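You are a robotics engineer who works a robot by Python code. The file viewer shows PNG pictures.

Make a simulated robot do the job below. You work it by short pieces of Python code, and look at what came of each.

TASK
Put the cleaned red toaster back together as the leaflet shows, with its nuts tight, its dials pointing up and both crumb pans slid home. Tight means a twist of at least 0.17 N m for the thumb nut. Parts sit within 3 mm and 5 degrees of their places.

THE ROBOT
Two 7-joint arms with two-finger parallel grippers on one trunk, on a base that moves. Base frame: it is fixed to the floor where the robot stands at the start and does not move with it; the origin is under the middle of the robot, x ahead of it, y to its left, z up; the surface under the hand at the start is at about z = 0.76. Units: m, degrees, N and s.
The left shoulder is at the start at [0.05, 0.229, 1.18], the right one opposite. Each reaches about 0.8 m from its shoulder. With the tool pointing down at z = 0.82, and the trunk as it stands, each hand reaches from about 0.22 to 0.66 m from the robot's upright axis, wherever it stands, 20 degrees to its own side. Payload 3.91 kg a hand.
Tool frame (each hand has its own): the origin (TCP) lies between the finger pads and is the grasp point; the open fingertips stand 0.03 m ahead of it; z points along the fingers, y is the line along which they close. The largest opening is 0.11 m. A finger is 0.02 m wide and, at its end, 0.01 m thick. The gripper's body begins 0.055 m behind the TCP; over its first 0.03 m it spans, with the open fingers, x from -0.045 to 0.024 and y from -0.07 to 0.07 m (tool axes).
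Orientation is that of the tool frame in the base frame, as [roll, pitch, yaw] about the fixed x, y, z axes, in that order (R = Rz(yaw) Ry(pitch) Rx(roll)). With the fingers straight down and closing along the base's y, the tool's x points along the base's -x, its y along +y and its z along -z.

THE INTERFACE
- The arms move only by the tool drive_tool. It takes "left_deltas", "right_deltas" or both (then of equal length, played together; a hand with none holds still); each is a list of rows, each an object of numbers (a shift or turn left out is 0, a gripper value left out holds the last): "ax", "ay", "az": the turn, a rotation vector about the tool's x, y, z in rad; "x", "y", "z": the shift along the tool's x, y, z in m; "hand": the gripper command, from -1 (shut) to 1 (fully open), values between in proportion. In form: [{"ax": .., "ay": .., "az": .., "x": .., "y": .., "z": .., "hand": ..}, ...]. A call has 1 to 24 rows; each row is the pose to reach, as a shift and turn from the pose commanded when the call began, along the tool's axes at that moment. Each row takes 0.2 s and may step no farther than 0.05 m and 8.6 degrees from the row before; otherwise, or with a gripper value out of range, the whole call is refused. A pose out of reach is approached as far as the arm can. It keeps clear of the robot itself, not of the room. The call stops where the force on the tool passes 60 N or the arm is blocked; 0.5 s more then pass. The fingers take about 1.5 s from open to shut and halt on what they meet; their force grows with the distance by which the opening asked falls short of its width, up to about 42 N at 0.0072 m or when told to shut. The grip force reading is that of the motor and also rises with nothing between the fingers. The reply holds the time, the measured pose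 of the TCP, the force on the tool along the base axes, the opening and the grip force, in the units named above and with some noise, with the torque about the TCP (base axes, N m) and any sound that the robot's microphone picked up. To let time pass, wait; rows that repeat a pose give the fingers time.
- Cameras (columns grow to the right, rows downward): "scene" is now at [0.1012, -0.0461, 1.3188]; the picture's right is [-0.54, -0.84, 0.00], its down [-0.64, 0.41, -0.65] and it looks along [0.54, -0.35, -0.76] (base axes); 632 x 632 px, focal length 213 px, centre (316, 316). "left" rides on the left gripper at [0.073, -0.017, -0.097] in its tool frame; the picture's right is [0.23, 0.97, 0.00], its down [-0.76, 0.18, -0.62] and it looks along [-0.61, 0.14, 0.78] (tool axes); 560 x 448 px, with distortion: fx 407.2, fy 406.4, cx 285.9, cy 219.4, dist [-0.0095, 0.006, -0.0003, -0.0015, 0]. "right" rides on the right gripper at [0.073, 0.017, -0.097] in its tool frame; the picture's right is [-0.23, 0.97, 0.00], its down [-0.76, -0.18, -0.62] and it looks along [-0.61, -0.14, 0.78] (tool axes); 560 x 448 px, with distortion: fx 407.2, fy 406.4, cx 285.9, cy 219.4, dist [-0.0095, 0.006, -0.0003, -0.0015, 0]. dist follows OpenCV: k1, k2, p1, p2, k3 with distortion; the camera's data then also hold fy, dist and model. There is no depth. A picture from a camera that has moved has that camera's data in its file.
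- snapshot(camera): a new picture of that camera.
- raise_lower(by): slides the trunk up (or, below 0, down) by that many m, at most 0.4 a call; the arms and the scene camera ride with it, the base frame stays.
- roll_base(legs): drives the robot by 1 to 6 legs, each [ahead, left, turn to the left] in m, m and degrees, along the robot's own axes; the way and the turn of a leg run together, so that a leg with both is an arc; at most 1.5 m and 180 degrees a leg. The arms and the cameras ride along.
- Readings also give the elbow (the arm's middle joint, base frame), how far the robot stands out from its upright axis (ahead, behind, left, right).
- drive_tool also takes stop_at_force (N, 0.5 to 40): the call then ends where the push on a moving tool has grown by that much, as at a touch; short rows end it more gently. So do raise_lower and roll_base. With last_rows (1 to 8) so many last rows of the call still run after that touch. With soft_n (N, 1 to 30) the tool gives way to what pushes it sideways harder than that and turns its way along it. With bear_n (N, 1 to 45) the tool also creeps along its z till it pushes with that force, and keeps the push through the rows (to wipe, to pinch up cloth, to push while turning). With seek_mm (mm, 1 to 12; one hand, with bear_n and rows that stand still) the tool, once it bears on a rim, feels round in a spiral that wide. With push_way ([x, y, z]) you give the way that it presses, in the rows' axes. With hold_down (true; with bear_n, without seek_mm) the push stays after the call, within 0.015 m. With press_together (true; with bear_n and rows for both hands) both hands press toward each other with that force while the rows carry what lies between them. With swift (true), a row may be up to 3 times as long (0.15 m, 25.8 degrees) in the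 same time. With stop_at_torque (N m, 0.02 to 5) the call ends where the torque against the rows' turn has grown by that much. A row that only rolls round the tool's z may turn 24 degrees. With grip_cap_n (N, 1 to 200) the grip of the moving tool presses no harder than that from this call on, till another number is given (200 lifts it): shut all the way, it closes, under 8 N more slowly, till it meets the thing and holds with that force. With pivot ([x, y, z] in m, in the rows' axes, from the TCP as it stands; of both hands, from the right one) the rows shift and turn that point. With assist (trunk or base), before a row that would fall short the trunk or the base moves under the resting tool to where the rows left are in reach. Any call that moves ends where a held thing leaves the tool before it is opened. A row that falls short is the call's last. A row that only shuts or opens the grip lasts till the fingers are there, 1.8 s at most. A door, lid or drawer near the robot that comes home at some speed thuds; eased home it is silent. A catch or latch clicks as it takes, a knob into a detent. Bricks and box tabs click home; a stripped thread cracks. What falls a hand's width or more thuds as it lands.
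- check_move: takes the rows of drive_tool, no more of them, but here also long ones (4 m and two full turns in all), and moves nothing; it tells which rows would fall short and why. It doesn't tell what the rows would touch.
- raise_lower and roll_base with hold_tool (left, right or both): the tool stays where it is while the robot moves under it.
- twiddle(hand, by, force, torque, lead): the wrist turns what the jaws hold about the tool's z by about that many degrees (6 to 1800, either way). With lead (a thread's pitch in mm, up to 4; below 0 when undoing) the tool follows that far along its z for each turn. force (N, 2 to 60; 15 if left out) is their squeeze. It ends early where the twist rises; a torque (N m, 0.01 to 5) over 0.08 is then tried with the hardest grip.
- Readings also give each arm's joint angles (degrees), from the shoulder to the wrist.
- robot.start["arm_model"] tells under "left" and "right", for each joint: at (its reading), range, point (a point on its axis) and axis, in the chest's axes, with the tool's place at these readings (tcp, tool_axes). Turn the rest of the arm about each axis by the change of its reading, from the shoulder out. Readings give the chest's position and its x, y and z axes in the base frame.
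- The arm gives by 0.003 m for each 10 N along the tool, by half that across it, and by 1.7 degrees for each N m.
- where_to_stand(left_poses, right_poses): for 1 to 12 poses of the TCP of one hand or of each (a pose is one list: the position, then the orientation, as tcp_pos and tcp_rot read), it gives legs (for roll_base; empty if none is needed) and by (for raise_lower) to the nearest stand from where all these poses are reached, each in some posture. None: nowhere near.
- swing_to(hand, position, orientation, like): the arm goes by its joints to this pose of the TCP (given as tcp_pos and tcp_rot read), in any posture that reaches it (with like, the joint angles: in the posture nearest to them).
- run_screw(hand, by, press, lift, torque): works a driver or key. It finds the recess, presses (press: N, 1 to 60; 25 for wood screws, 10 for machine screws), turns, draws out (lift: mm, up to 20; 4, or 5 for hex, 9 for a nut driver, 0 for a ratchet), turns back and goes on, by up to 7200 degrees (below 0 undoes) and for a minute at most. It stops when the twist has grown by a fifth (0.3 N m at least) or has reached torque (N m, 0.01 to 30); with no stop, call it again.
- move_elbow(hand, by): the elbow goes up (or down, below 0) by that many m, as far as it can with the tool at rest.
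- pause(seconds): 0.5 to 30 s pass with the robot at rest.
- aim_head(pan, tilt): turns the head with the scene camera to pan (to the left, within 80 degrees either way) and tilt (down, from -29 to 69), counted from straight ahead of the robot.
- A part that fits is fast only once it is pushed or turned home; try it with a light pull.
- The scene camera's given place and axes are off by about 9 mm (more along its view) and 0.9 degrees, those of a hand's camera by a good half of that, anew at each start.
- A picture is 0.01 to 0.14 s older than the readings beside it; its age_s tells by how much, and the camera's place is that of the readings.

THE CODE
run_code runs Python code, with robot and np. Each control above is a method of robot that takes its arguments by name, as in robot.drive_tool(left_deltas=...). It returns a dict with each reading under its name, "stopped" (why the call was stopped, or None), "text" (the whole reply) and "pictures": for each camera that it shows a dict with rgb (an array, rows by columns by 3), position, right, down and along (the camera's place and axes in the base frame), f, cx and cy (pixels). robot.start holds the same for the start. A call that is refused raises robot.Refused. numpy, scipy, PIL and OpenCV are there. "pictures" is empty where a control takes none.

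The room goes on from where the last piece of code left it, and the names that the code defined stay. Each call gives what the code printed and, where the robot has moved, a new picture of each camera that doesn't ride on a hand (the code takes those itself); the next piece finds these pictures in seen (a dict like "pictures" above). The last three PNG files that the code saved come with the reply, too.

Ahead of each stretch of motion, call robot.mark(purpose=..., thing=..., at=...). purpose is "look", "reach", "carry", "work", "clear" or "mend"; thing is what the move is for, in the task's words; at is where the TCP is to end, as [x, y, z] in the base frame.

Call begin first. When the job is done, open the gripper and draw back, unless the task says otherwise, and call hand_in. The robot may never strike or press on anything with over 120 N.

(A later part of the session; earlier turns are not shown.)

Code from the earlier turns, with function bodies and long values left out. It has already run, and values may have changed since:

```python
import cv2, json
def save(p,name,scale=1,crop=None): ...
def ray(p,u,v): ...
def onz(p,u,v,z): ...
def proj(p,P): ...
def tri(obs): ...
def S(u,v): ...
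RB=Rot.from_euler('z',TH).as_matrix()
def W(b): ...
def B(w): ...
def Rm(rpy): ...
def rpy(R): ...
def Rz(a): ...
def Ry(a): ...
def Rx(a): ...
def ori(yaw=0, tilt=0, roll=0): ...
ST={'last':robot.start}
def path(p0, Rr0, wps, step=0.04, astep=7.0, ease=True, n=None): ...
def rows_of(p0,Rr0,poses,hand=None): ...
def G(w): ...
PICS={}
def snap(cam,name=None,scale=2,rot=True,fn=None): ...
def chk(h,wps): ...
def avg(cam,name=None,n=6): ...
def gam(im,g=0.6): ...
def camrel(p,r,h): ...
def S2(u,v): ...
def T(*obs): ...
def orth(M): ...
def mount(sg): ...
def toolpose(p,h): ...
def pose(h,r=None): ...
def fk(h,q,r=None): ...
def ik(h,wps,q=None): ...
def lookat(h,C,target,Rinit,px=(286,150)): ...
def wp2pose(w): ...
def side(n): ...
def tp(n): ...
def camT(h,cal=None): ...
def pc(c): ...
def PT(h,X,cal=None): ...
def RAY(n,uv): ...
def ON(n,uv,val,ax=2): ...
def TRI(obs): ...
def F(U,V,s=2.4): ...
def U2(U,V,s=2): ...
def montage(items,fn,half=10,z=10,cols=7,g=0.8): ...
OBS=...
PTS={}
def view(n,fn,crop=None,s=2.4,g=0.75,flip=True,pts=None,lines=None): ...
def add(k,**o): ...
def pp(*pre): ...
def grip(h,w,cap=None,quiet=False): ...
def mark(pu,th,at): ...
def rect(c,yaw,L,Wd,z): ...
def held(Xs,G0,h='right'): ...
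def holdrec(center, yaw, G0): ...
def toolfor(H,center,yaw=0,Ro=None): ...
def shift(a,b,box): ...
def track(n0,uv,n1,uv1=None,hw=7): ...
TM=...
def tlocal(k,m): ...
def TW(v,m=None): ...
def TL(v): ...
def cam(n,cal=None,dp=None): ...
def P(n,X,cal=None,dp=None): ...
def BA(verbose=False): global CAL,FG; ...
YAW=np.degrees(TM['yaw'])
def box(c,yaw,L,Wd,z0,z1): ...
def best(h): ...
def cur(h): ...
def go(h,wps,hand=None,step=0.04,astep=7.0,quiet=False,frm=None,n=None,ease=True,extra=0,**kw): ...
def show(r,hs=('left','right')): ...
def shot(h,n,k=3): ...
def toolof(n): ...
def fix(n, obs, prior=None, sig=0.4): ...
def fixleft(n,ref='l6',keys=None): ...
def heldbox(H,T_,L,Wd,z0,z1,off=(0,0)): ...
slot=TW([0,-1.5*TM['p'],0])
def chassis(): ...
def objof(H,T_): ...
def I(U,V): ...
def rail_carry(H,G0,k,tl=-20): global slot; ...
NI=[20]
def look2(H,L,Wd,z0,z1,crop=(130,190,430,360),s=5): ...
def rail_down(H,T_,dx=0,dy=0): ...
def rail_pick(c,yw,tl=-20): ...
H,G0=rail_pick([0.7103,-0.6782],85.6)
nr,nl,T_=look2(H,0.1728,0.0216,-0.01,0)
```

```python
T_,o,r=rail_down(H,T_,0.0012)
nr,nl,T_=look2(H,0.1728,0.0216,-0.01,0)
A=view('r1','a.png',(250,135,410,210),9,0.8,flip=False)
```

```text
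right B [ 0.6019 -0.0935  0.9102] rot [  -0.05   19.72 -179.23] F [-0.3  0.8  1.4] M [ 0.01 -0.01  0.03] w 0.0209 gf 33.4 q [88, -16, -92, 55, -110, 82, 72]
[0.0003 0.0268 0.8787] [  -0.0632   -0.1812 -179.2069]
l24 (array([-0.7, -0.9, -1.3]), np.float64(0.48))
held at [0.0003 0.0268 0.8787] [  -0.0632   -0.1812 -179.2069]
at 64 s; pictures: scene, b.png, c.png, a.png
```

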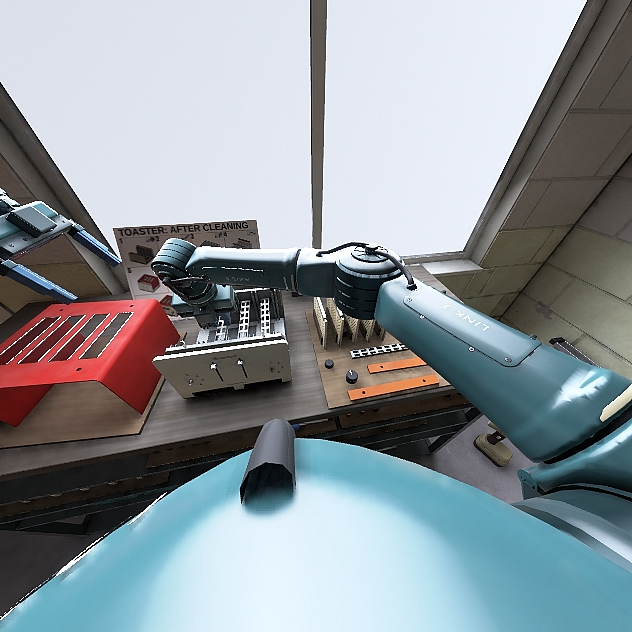

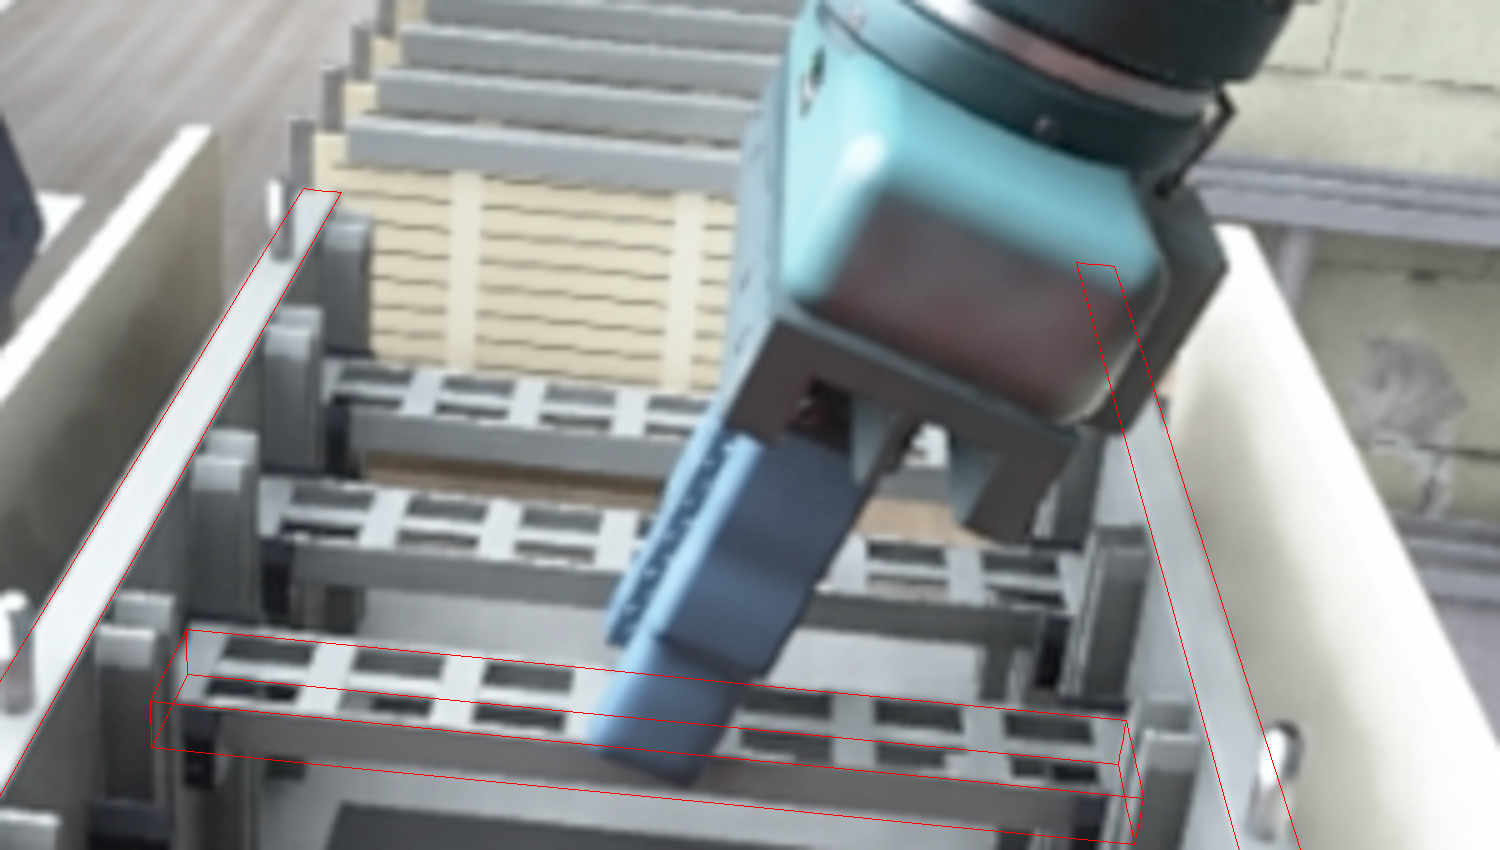

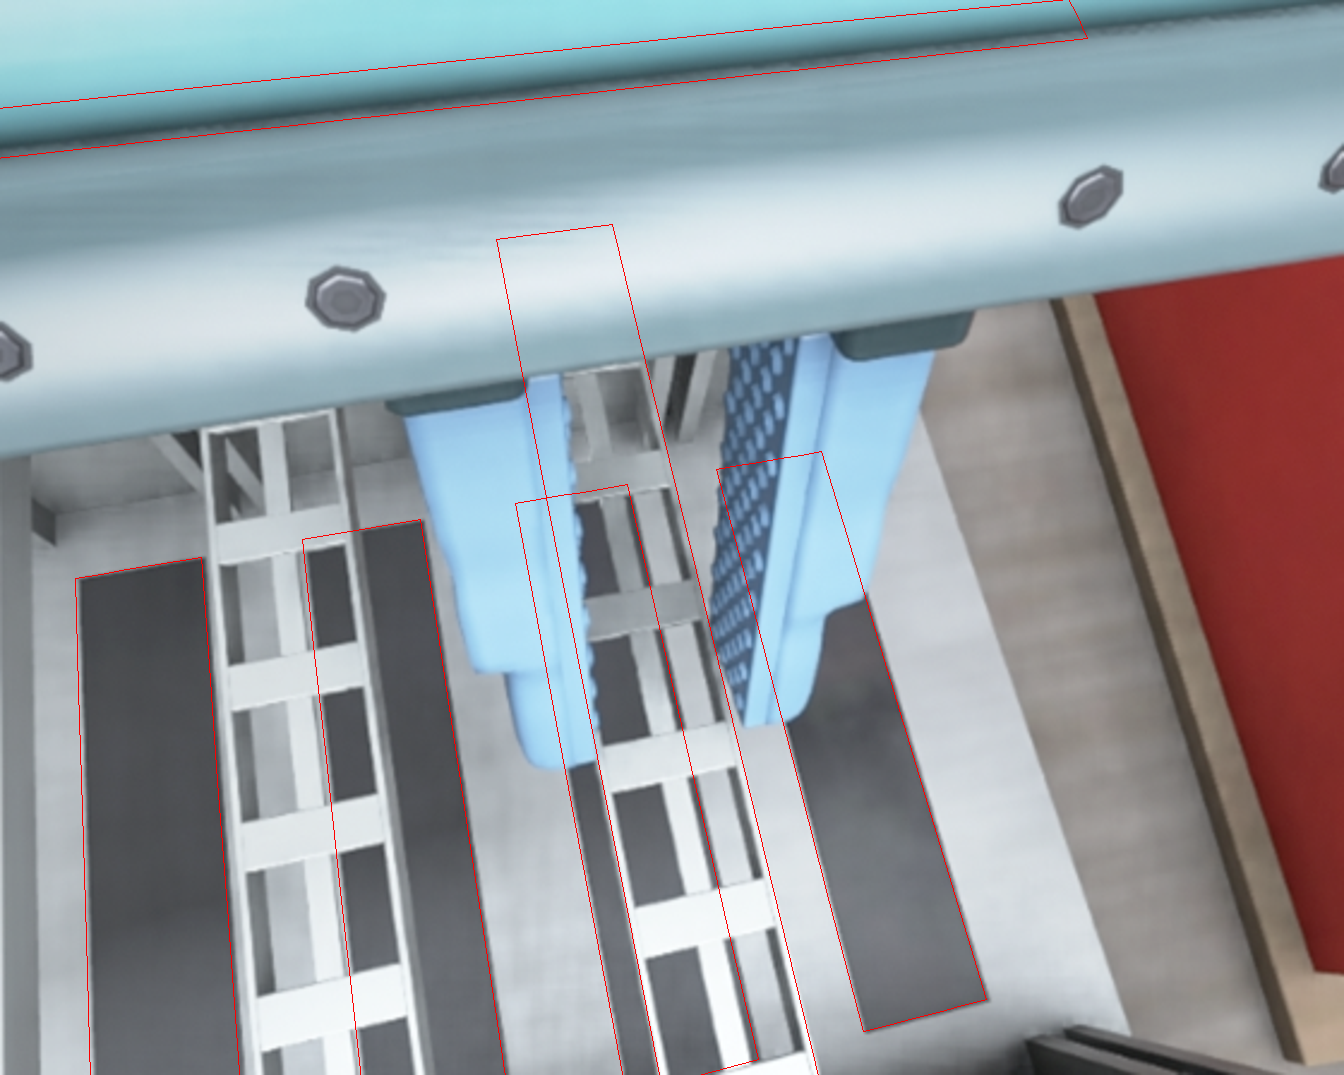

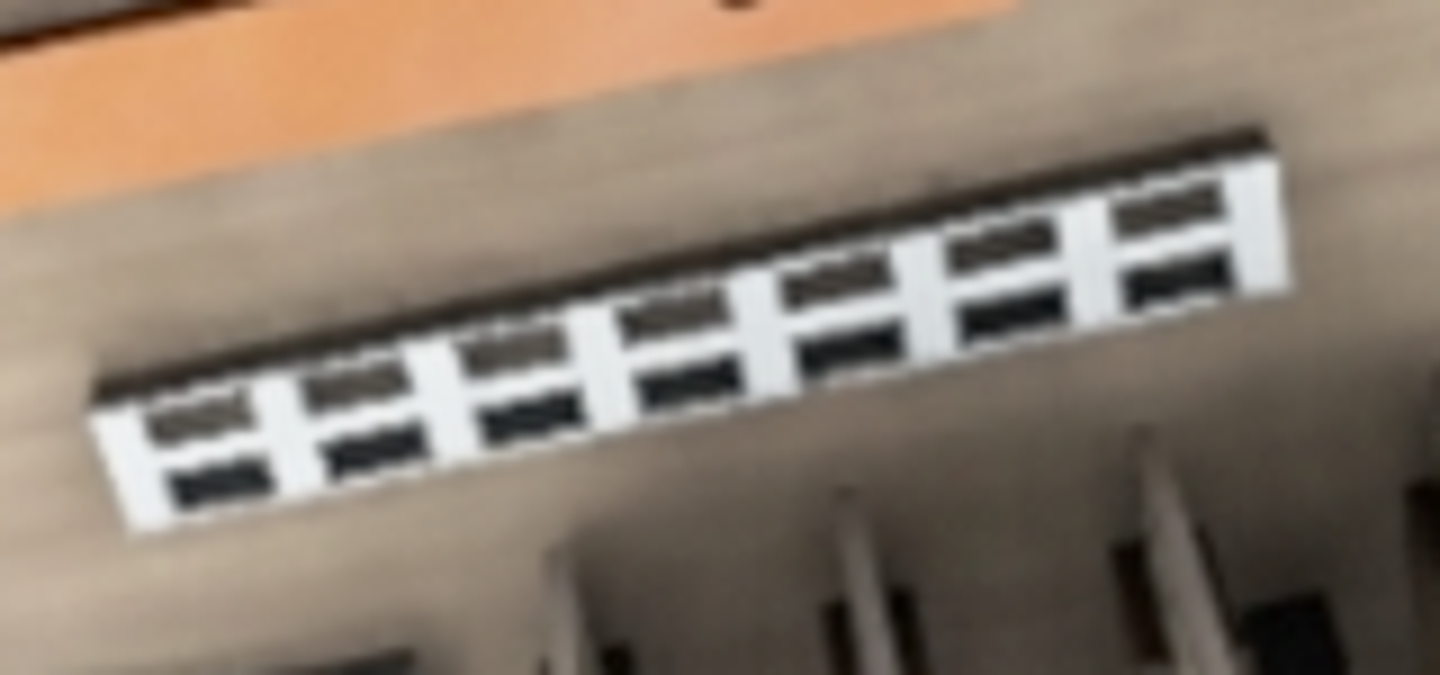

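```python
cs=np.array([ON('r1',A(*uv),0.779) for uv in [(88,415),(130,535),(1280,153),(1294,289)]]); print(cs)
c=cs.mean(0)[:2]; dv=cs[2:].mean(0)-cs[:2].mean(0); yw=np.degrees(np.arctan2(dv[1],dv[0])); print(c,yw,np.linalg.norm(dv))
p0,Rr=cur('right')
mark('clear','rail',p0+[0,0,0.06]); grip('right',0.034,quiet=True)
go('right',[(p0+[-0.003,0,0.06],Rr)],quiet=True,n=2)
d=dv[:2]/np.linalg.norm(dv[:2]); tg=np.r_[c-d*0.037,0.8045]; Rg=ori(yw+180,-25); print(tg)
wp=[([0.56,-0.33,0.99],ori(225,-23)),(tg+[-0.003,-0.003,0.15],ori(yw+176,-25)),(tg+[0,0,0.09],Rg)]
print(ik('right',wp+[(tg,Rg)]))
mark('reach','rail',tg)
r=go('right',wp,hand=G(0.034),step=0.045,astep=7.8)
shot('right','r25'); view('r25','a.png',lines=[rect(c,yw,0.1728,0.0216,0.779)]+[rect([0.659,-0.356-0.045*i],0,0.173,0.004,0.884) for i in range(5)])
```

```text
[[ 0.5279 -0.5974  0.779 ]
 [ 0.5502 -0.597   0.779 ]
 [ 0.5232 -0.4238  0.779 ]
 [ 0.546  -0.4234  0.779 ]]
[ 0.5368 -0.5104] 91.45294116710862 0.1736666273611798
[ 0.5378 -0.5474  0.8045]
[ 66.  64. -82.  91. -76.  67. -71.]
right B [ 0.5376 -0.549   0.8944] rot [ -0.15  25.27 -88.76] F [ 0.6  0.6 -0.3] M [ 0.03 -0.01  0.05] w 0.0336 gf 0.2 q [74, 67, -78, 96, -73, 78, -66]
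at 68 s; pictures: scene, a.png
```

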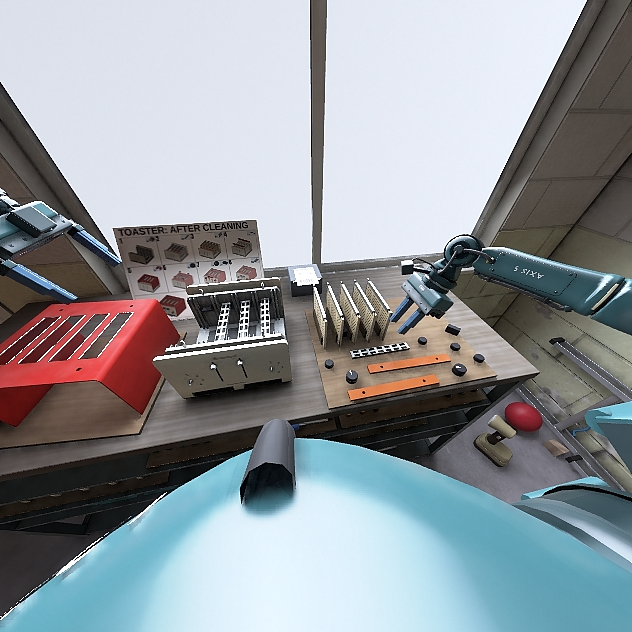

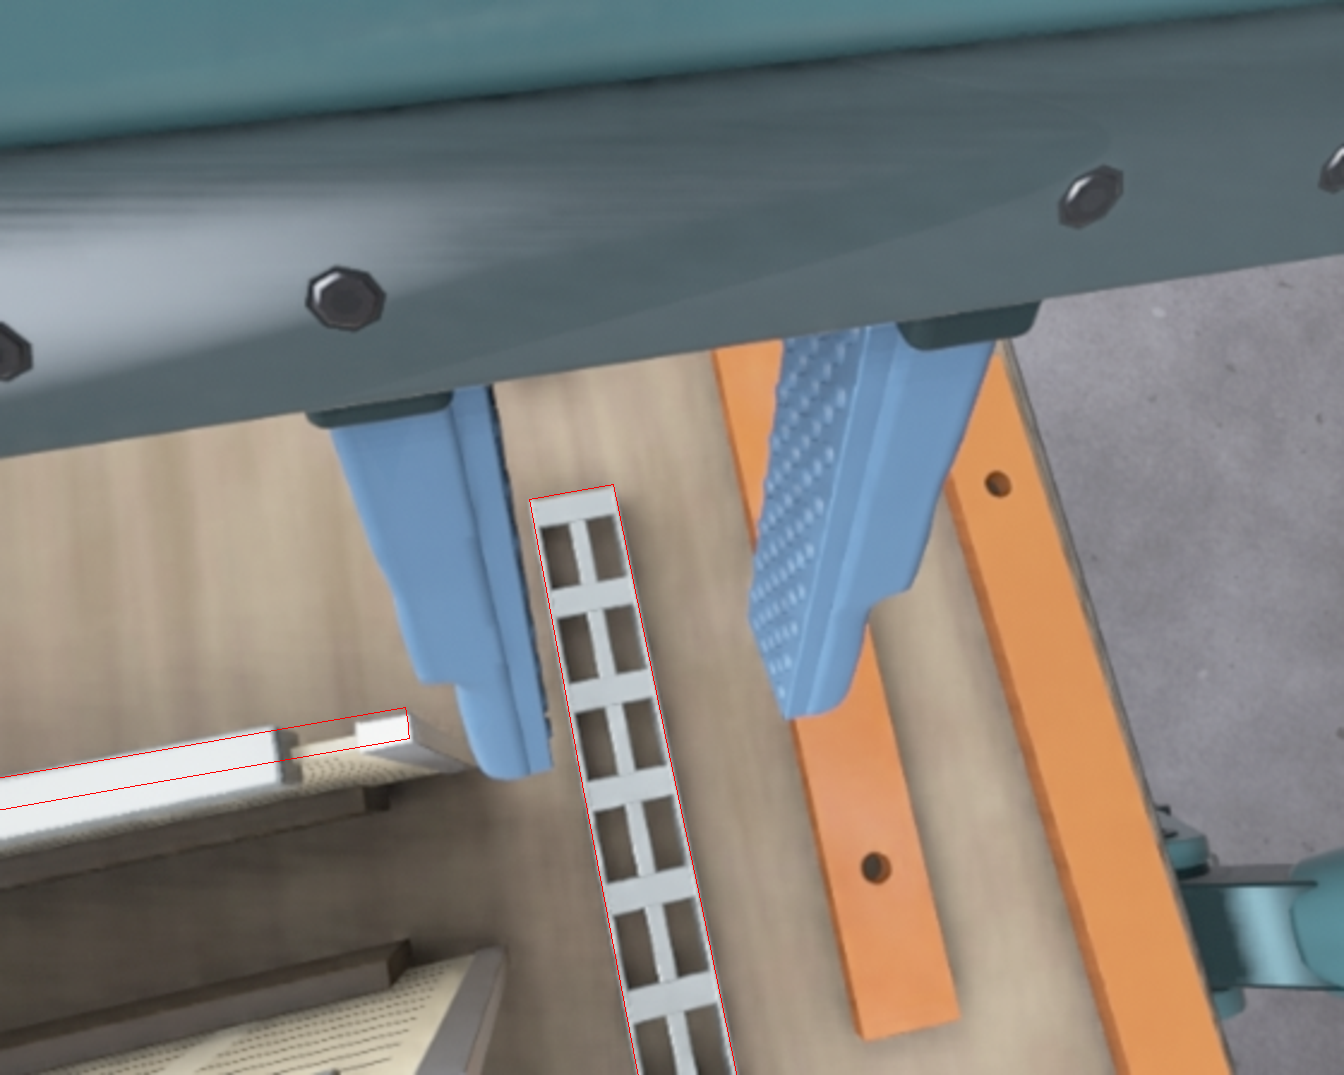

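```python
r=go('right',[(tg+[0,0,0.035],Rg)],hand=G(0.030),step=0.03,quiet=True)
r=go('right',[(tg,Rg)],step=0.01,stop_at_force=3)
if not r['stopped'] and cur('right')[0][2]<0.807:
    grip('right',0,cap=40)
    G0=cur('right'); H=holdrec([c[0],c[1],0.779],yw,G0); Rt=RB.T@G0[1]
    H=(H[0]*[1,0,1],Rt.T@Rz(yw+180))
    slot=TW([0,1.5*TM['p'],0])
    mark('carry','rail',toolfor(H,slot+[0,0,0.88],180+YAW)[0])
    go('right',[(G0[0]+[-0.002,-0.002,0.05],G0[1]),(G0[0]+[-0.01,-0.005,0.14],G0[1]),([0.55,-0.40,0.99],ori(240,-25)),toolfor(H,slot+[0,-0.012,0.97],182+YAW),toolfor(H,slot+[0,0,0.929],180+YAW)],step=0.046,astep=7.9)
    nr,nl,T_=look2(H,0.1728,0.0216,-0.01,0,crop=(90,230,450,448),s=4)
```

```text
right B [ 0.5387 -0.5463  0.8035] rot [ -0.05  24.97 -88.4 ] F [-0.4  0.2 -1.2] M [0.   0.04 0.01] w 0.0298 gf 0.1 q [65, 63, -80, 90, -77, 68, -71]
right B [ 0.5387 -0.5463  0.8035] rot [ -0.05  24.97 -88.4 ] F [0.3 0.9 0. ] M [-0.01  0.03  0.  ] w 0.0207 gf 42.4 q [65, 63, -80, 90, -77, 68, -71]
right B [ 0.5734 -0.0453  0.9595] rot [  -0.2    25.01 -179.03] F [ 0.  -0.1  0.4] M [ 0.02 -0.    0.01] w 0.0207 gf 42.6 q [93, -24, -89, 53, -112, 85, 76]
  > right hand out of reach, approached as far as the arm can: row 17 (row 17: joint 2 at its end (1 is at the shoulder); short by 0.004 m and 0.0 degrees)
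l25 (array([ 0.2, -0.4, -1.5]), np.float64(0.66))
held at [-0.0006  0.0756  0.935 ] [  -0.1401    0.0394 -179.1164]
at 76 s; pictures: scene, b.png, c.png
```

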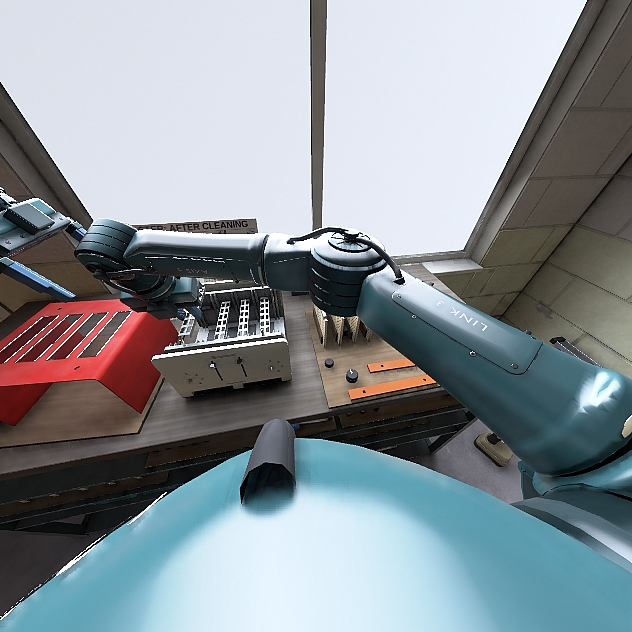

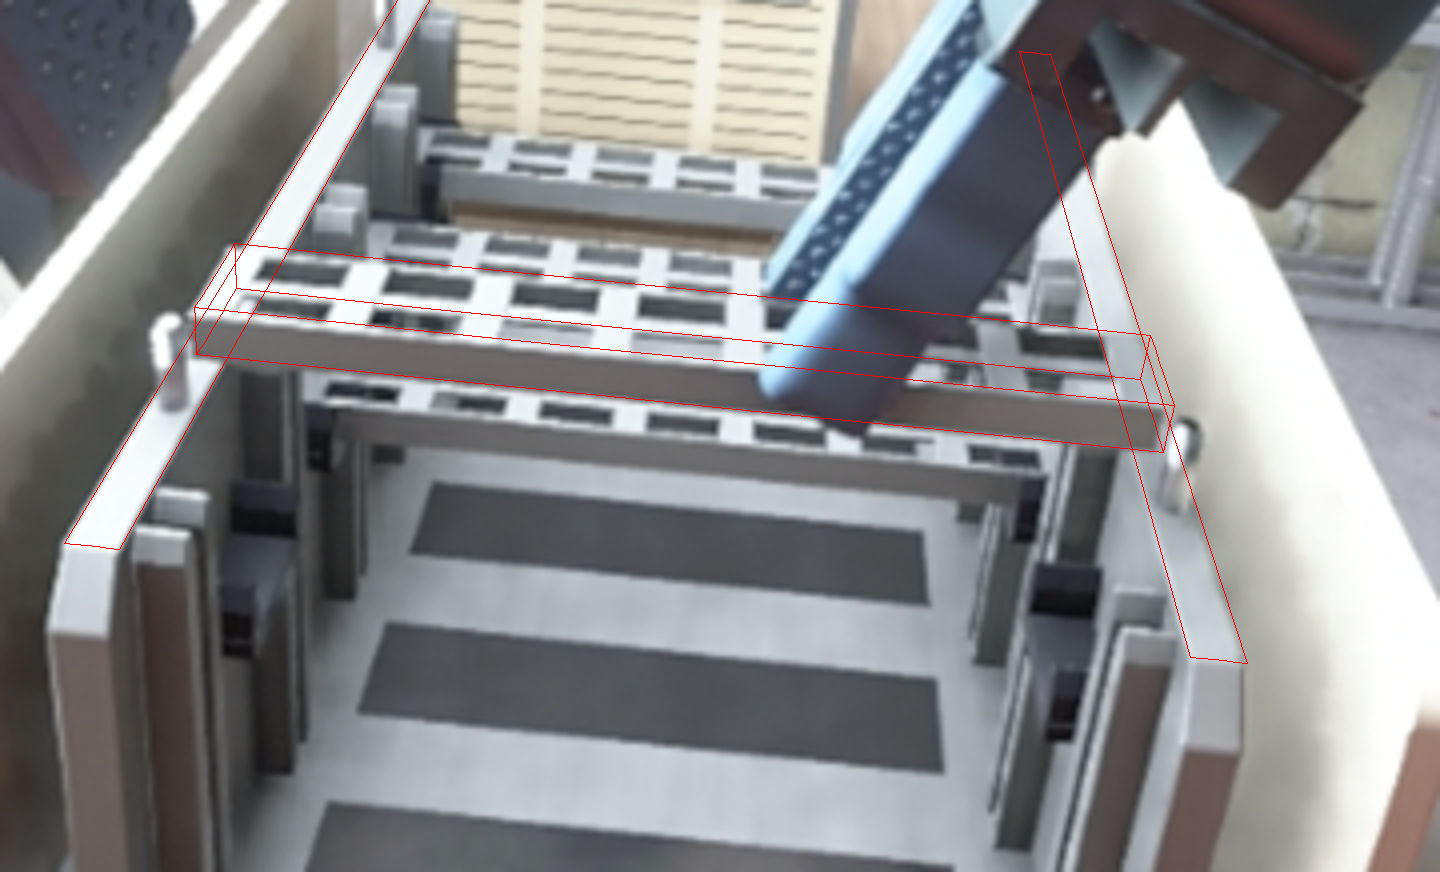

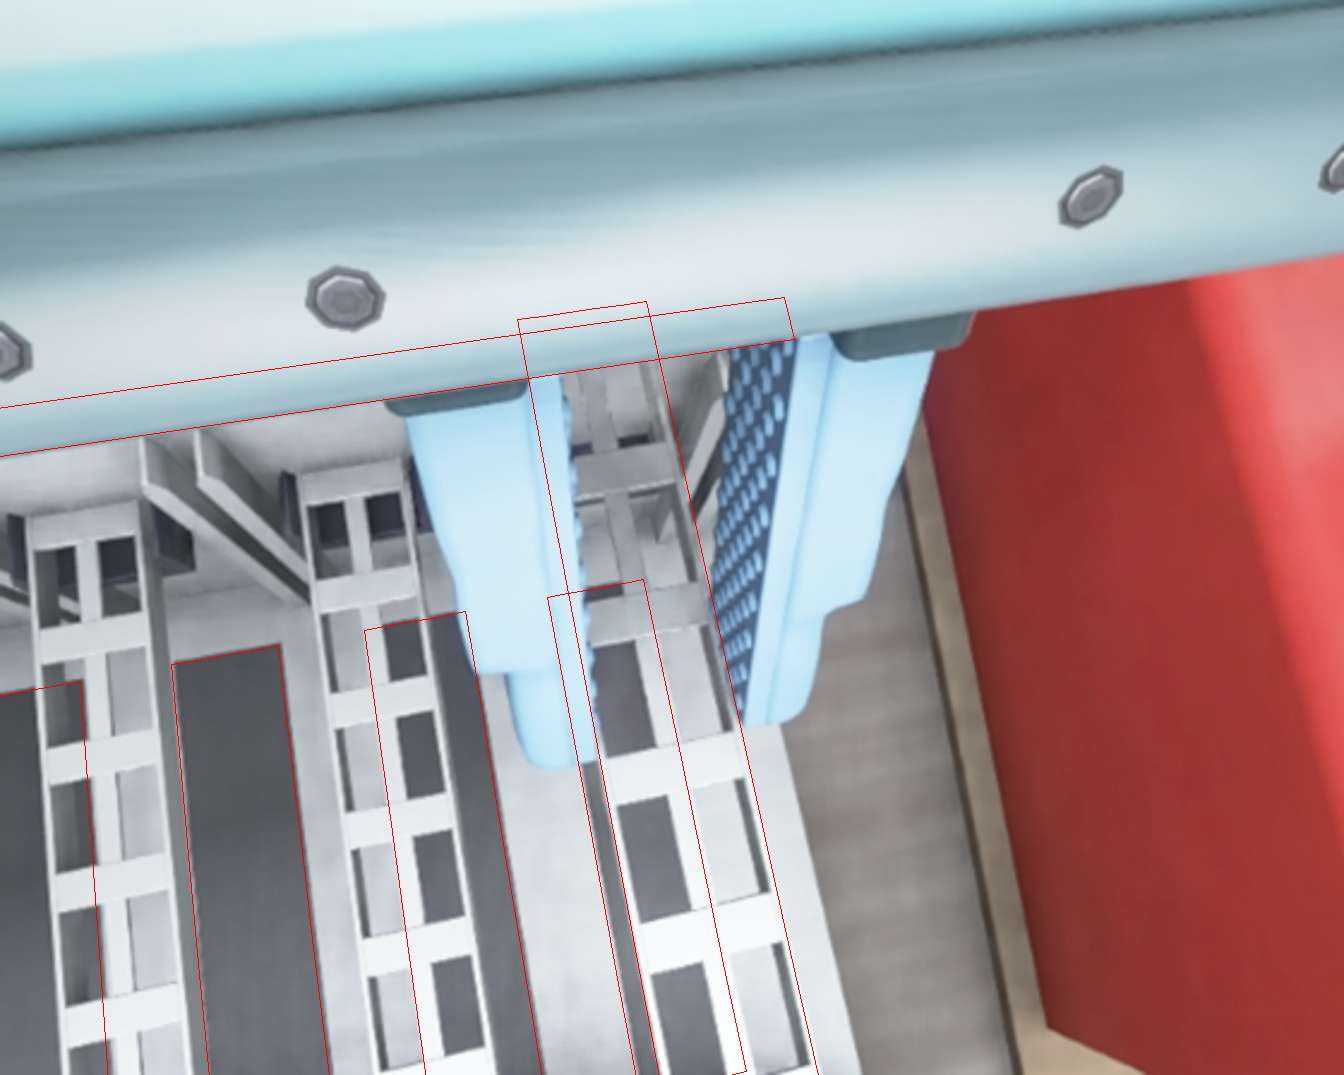

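```python
mark('carry','rail',toolfor(H,slot+[0,0,0.88],180+YAW)[0])
r=robot.roll_base(legs=[[0,0.10,0]],hold_tool='both'); ST['last']=r; show(r); print(r['robot x, y, heading'],r['chest position'])
def fixleft(n,ref='l6',keys=None):
    keys=keys or [k for k in OBS if ref in OBS[k] and k in PTS and tlocal(k,TM) is not None]
    ob=[]
    for k in keys:
        a=P(ref,PTS[k])[0]; b0=P(n,PTS[k])[0]
        if min(b0[0],b0[1],560-b0[0],448-b0[1])<6: continue
        b=track(ref,a,n,b0)
        g0=cv2.getRectSubPix(cv2.cvtColor(PICS[ref]['rgb'],cv2.COLOR_RGB2GRAY),(13,13),tuple(a-.5)).astype(float).ravel()
        g1=cv2.getRectSubPix(cv2.cvtColor(PICS[n]['rgb'],cv2.COLOR_RGB2GRAY),(13,13),tuple(np.array(b,float)-.5)).astype(float).ravel()
        if g1.std()>0 and np.corrcoef(g0,g1)[0,1]>0.93 and np.linalg.norm(b-b0)<6: ob.append((PTS[k],b))
    return (len(ob),)+(fix(n,ob) if len(ob)>2 else ())
nr,nl,T_=look2(H,0.1728,0.0216,-0.01,0,crop=(90,230,450,448),s=4)
```

```text
left B [0.5992 0.0993 1.0613] rot [  1.96 -29.17 -99.15] F [ 1.1  0.9 -0.5] M [ 0.    0.   -0.04] w 0.11 gf 0.1 q [106, 50, -92, 75, -56, 91, 110]
right B [ 0.5738 -0.0482  0.9578] rot [  -0.21   24.85 -178.99] F [-0.4  0.  -0.4] M [-0.    0.01  0.  ] w 0.0207 gf 42.3 q [92, -3, -88, 80, -112, 88, 82]
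[0.0154, -0.171, -22.3] [0.0134, -0.1686, 1.1057]
l26 (28, array([ 0.1,  0.9, -0.3]), np.float64(0.25))
held at [-0.0002  0.0727  0.9332] [  -0.1405   -0.1236 -179.0712]
at 79 s; pictures: scene, b.png, c.png
```

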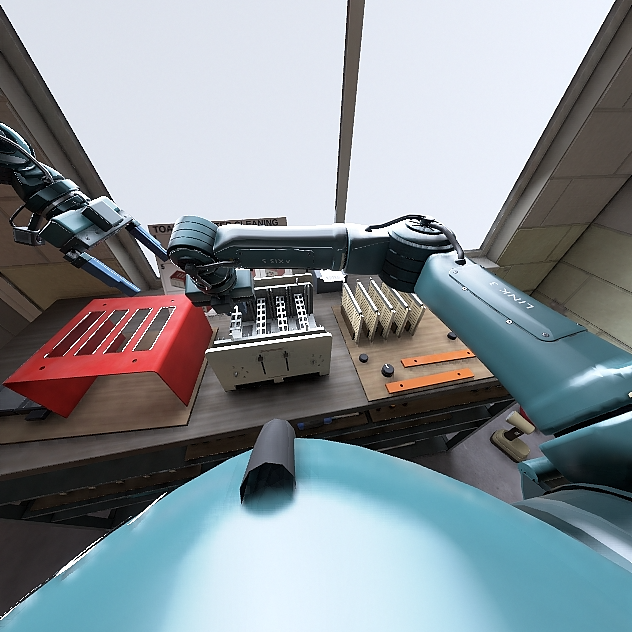

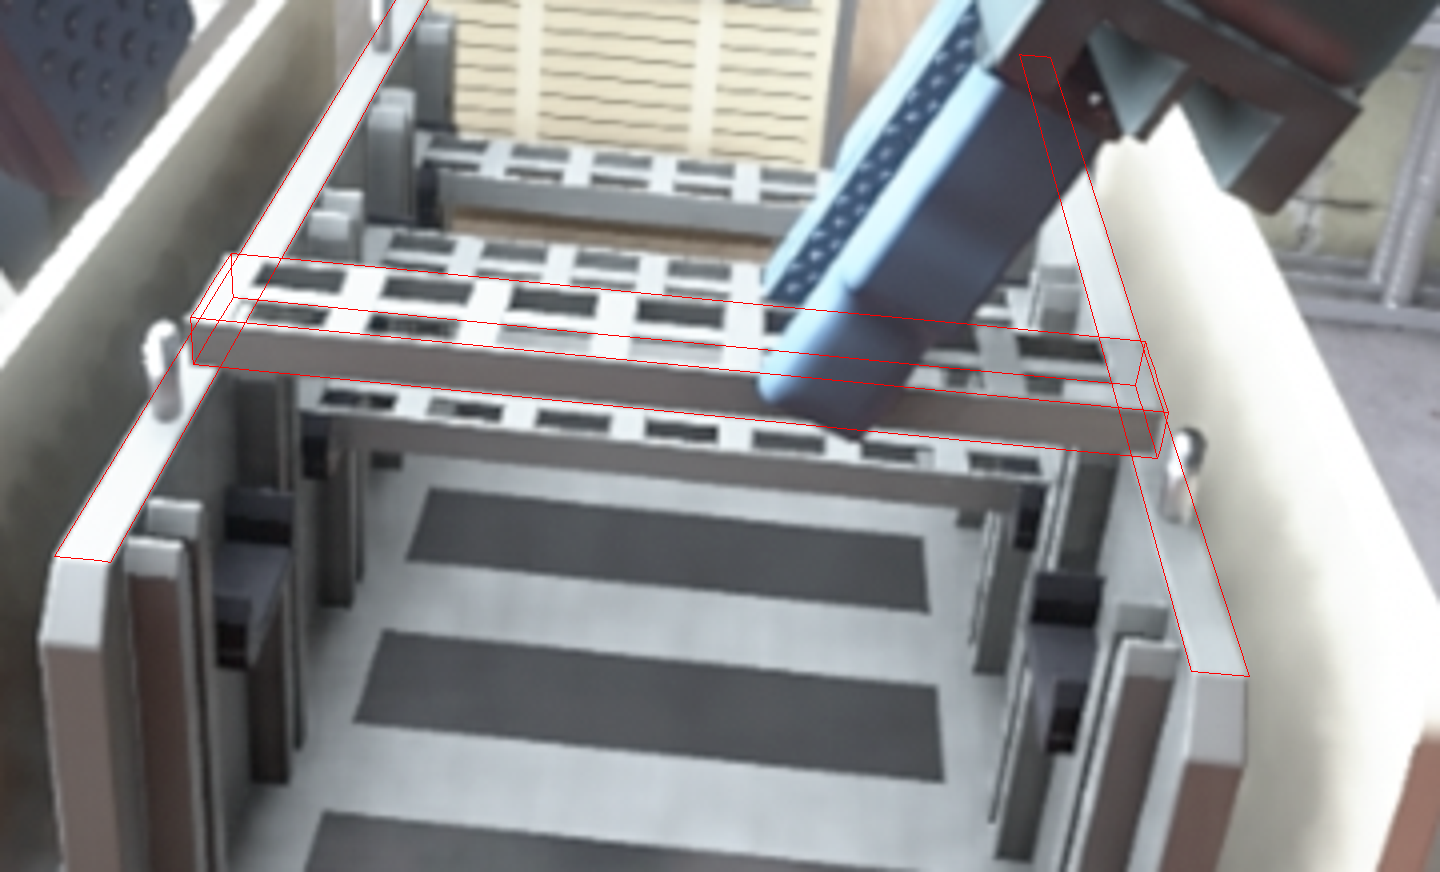

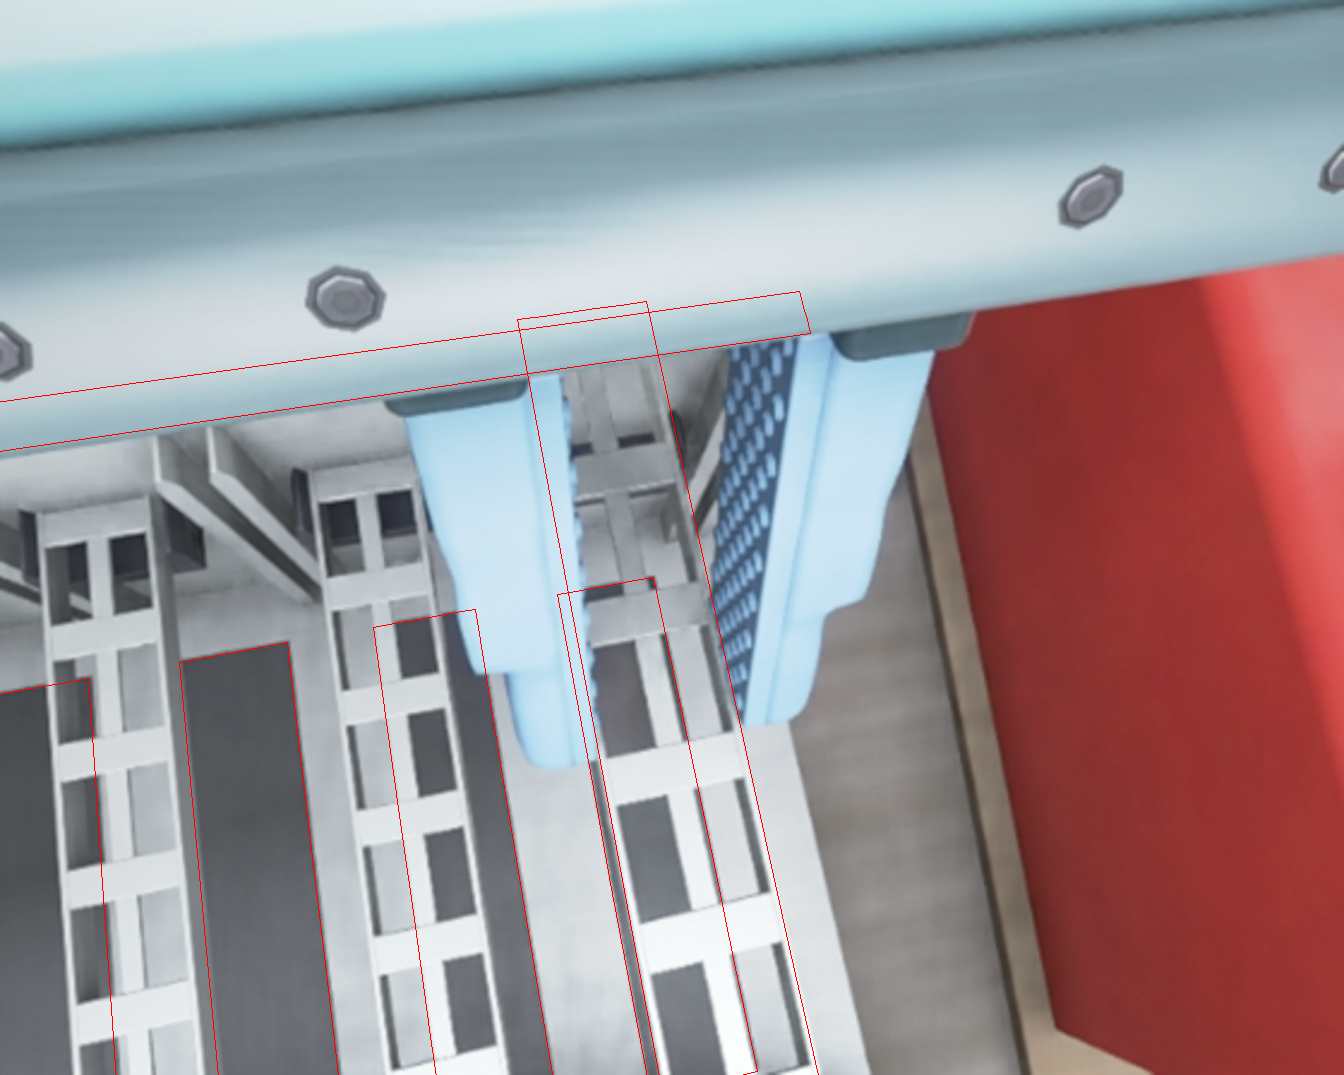

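```python
r=go('right',[toolfor(H,slot+[0,0,0.926],180+YAW)],frm=T_,step=0.008)
T_=cur('right'); o,Ro=objof(H,T_); print(TL(o))
if abs(TL(o)[0])<0.0015 and abs(TL(o)[1]-0.0807)<0.0015:
    T_,o,r=rail_down(H,toolfor(H,slot+[0,0,0.926],180+YAW))
nr,nl,T_=look2(H,0.1728,0.0216,-0.01,0,crop=(90,230,450,448),s=4)
```

```text
right B [ 0.5755 -0.0406  0.9508] rot [  -0.12   24.85 -178.98] F [-0.5  0.4  0. ] M [-0.01  0.03 -0.02] w 0.0207 gf 41.8 q [92, -4, -89, 78, -113, 87, 82]
[0.0016 0.0802 0.9262]
l27 (26, array([-0.2,  0.9, -0.1]), np.float64(0.26))
held at [0.0016 0.0802 0.9262] [  -0.0646   -0.1192 -179.0961]
at 79 s; pictures: scene, b.png, c.png
```

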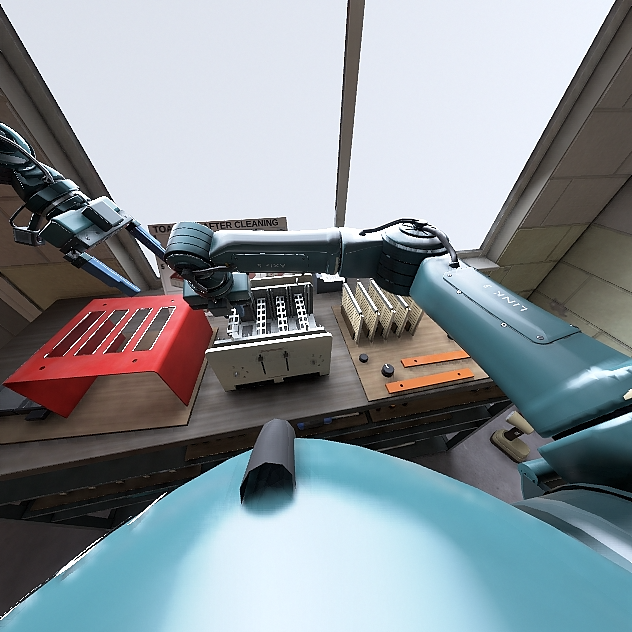

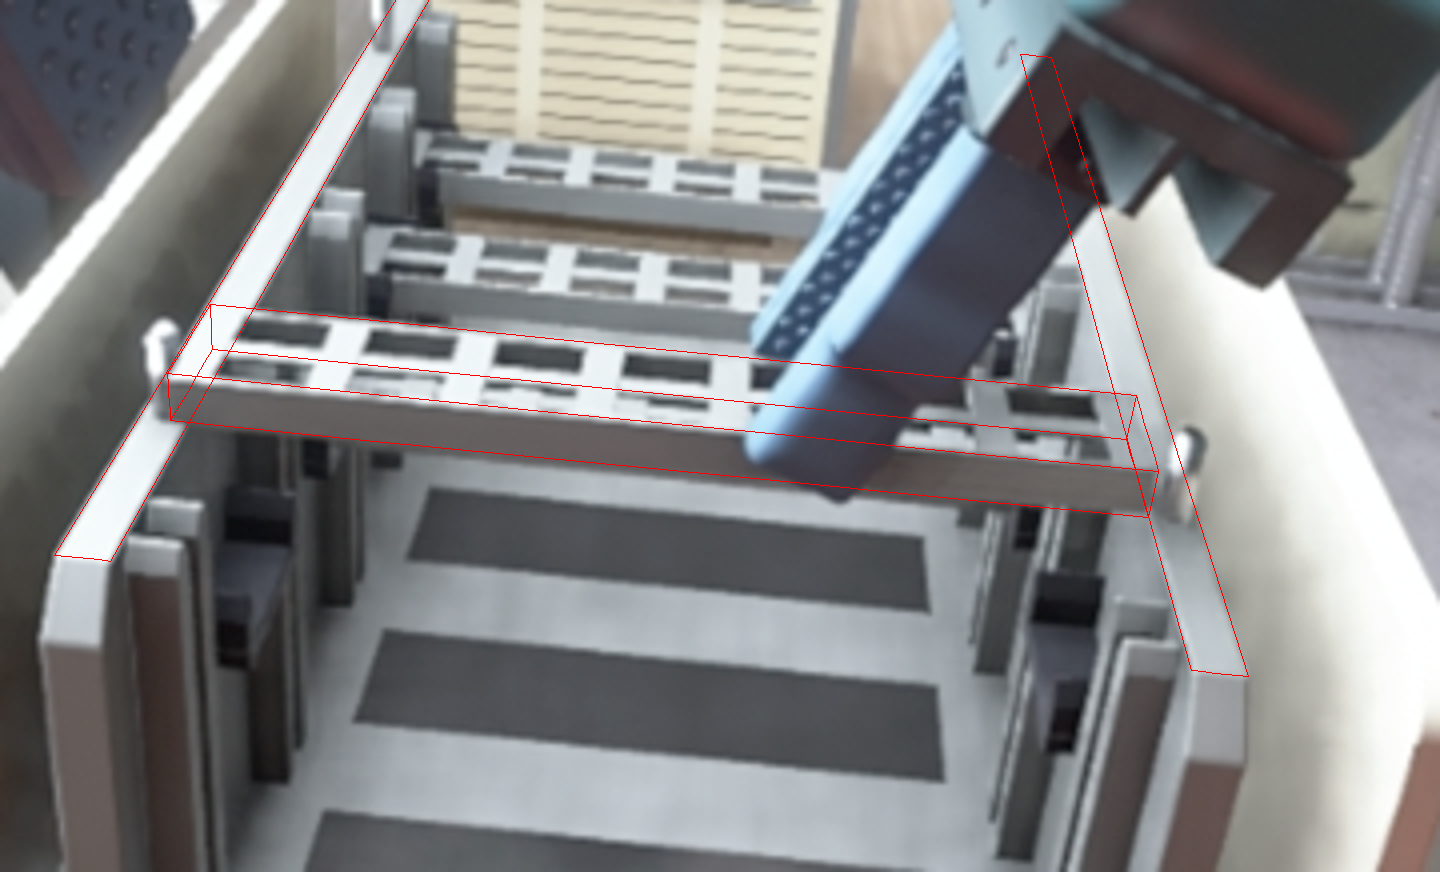

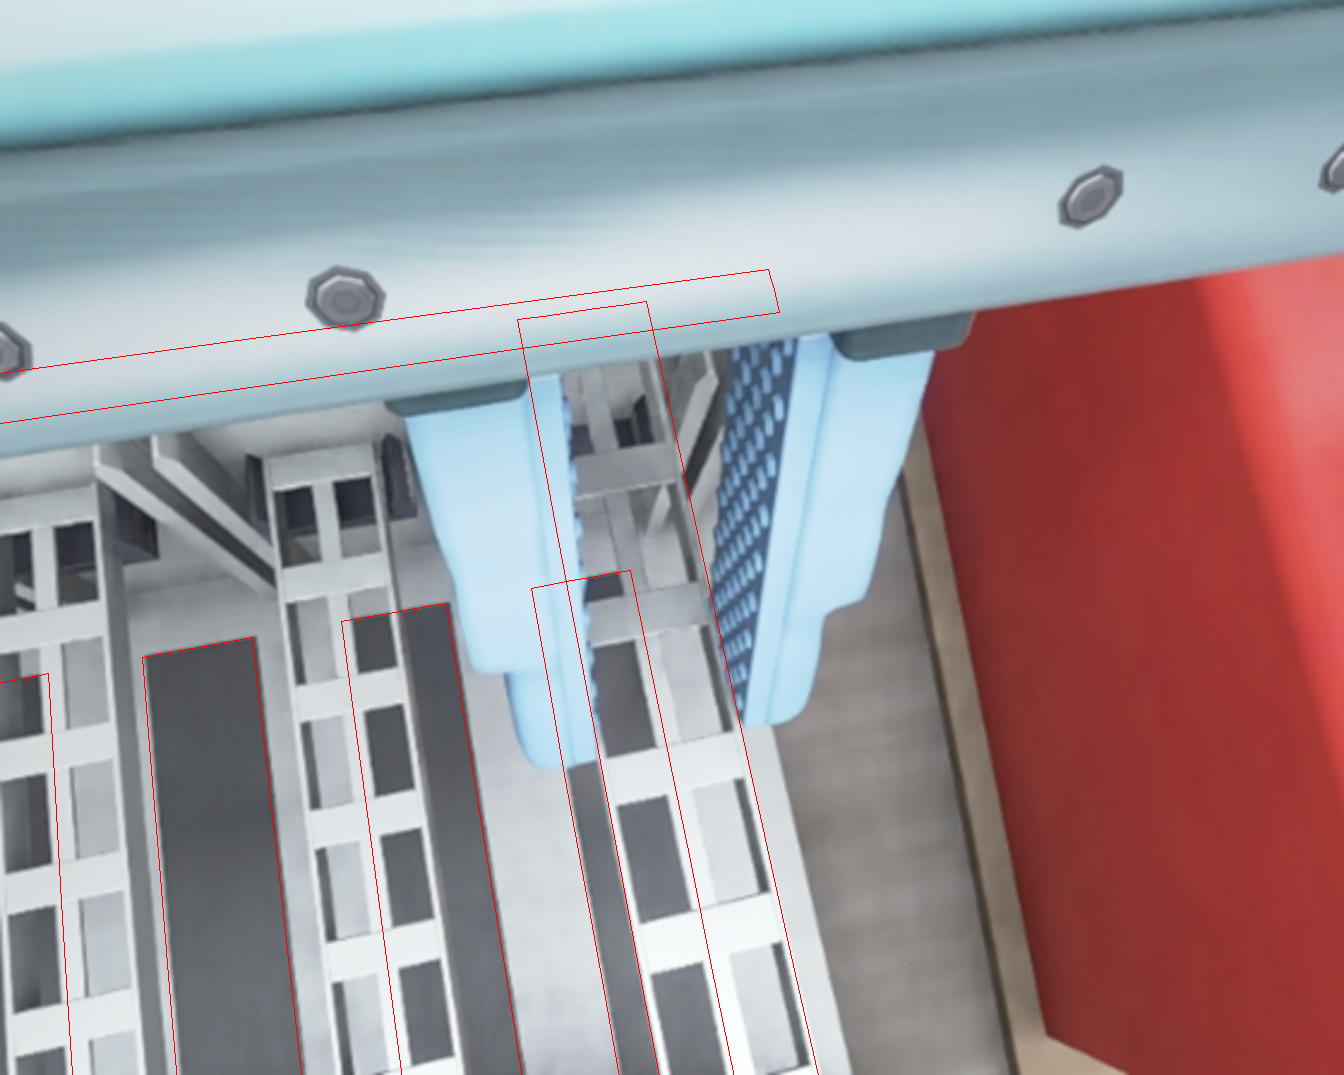

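```python
T_,o,r=rail_down(H,T_,0.0002)
nr,nl,T_=look2(H,0.1728,0.0216,-0.01,0,crop=(90,230,450,448),s=4)
```

```text
right B [ 0.5727 -0.0396  0.9039] rot [  -0.14   24.95 -179.15] F [ 1.2 -0.1  2.6] M [-0.02  0.02 -0.12] w 0.0207 gf 42.2 q [88, -4, -93, 78, -117, 84, 84]
[-0.0012  0.0811  0.8794] [  -0.0852   -0.0177 -179.2595]
l28 (22, array([ 0.2,  0.6, -0.6]), np.float64(0.19))
held at [-0.0012  0.0811  0.8794] [  -0.0852   -0.0177 -179.2595]
at 82 s; pictures: scene, b.png, c.png
```

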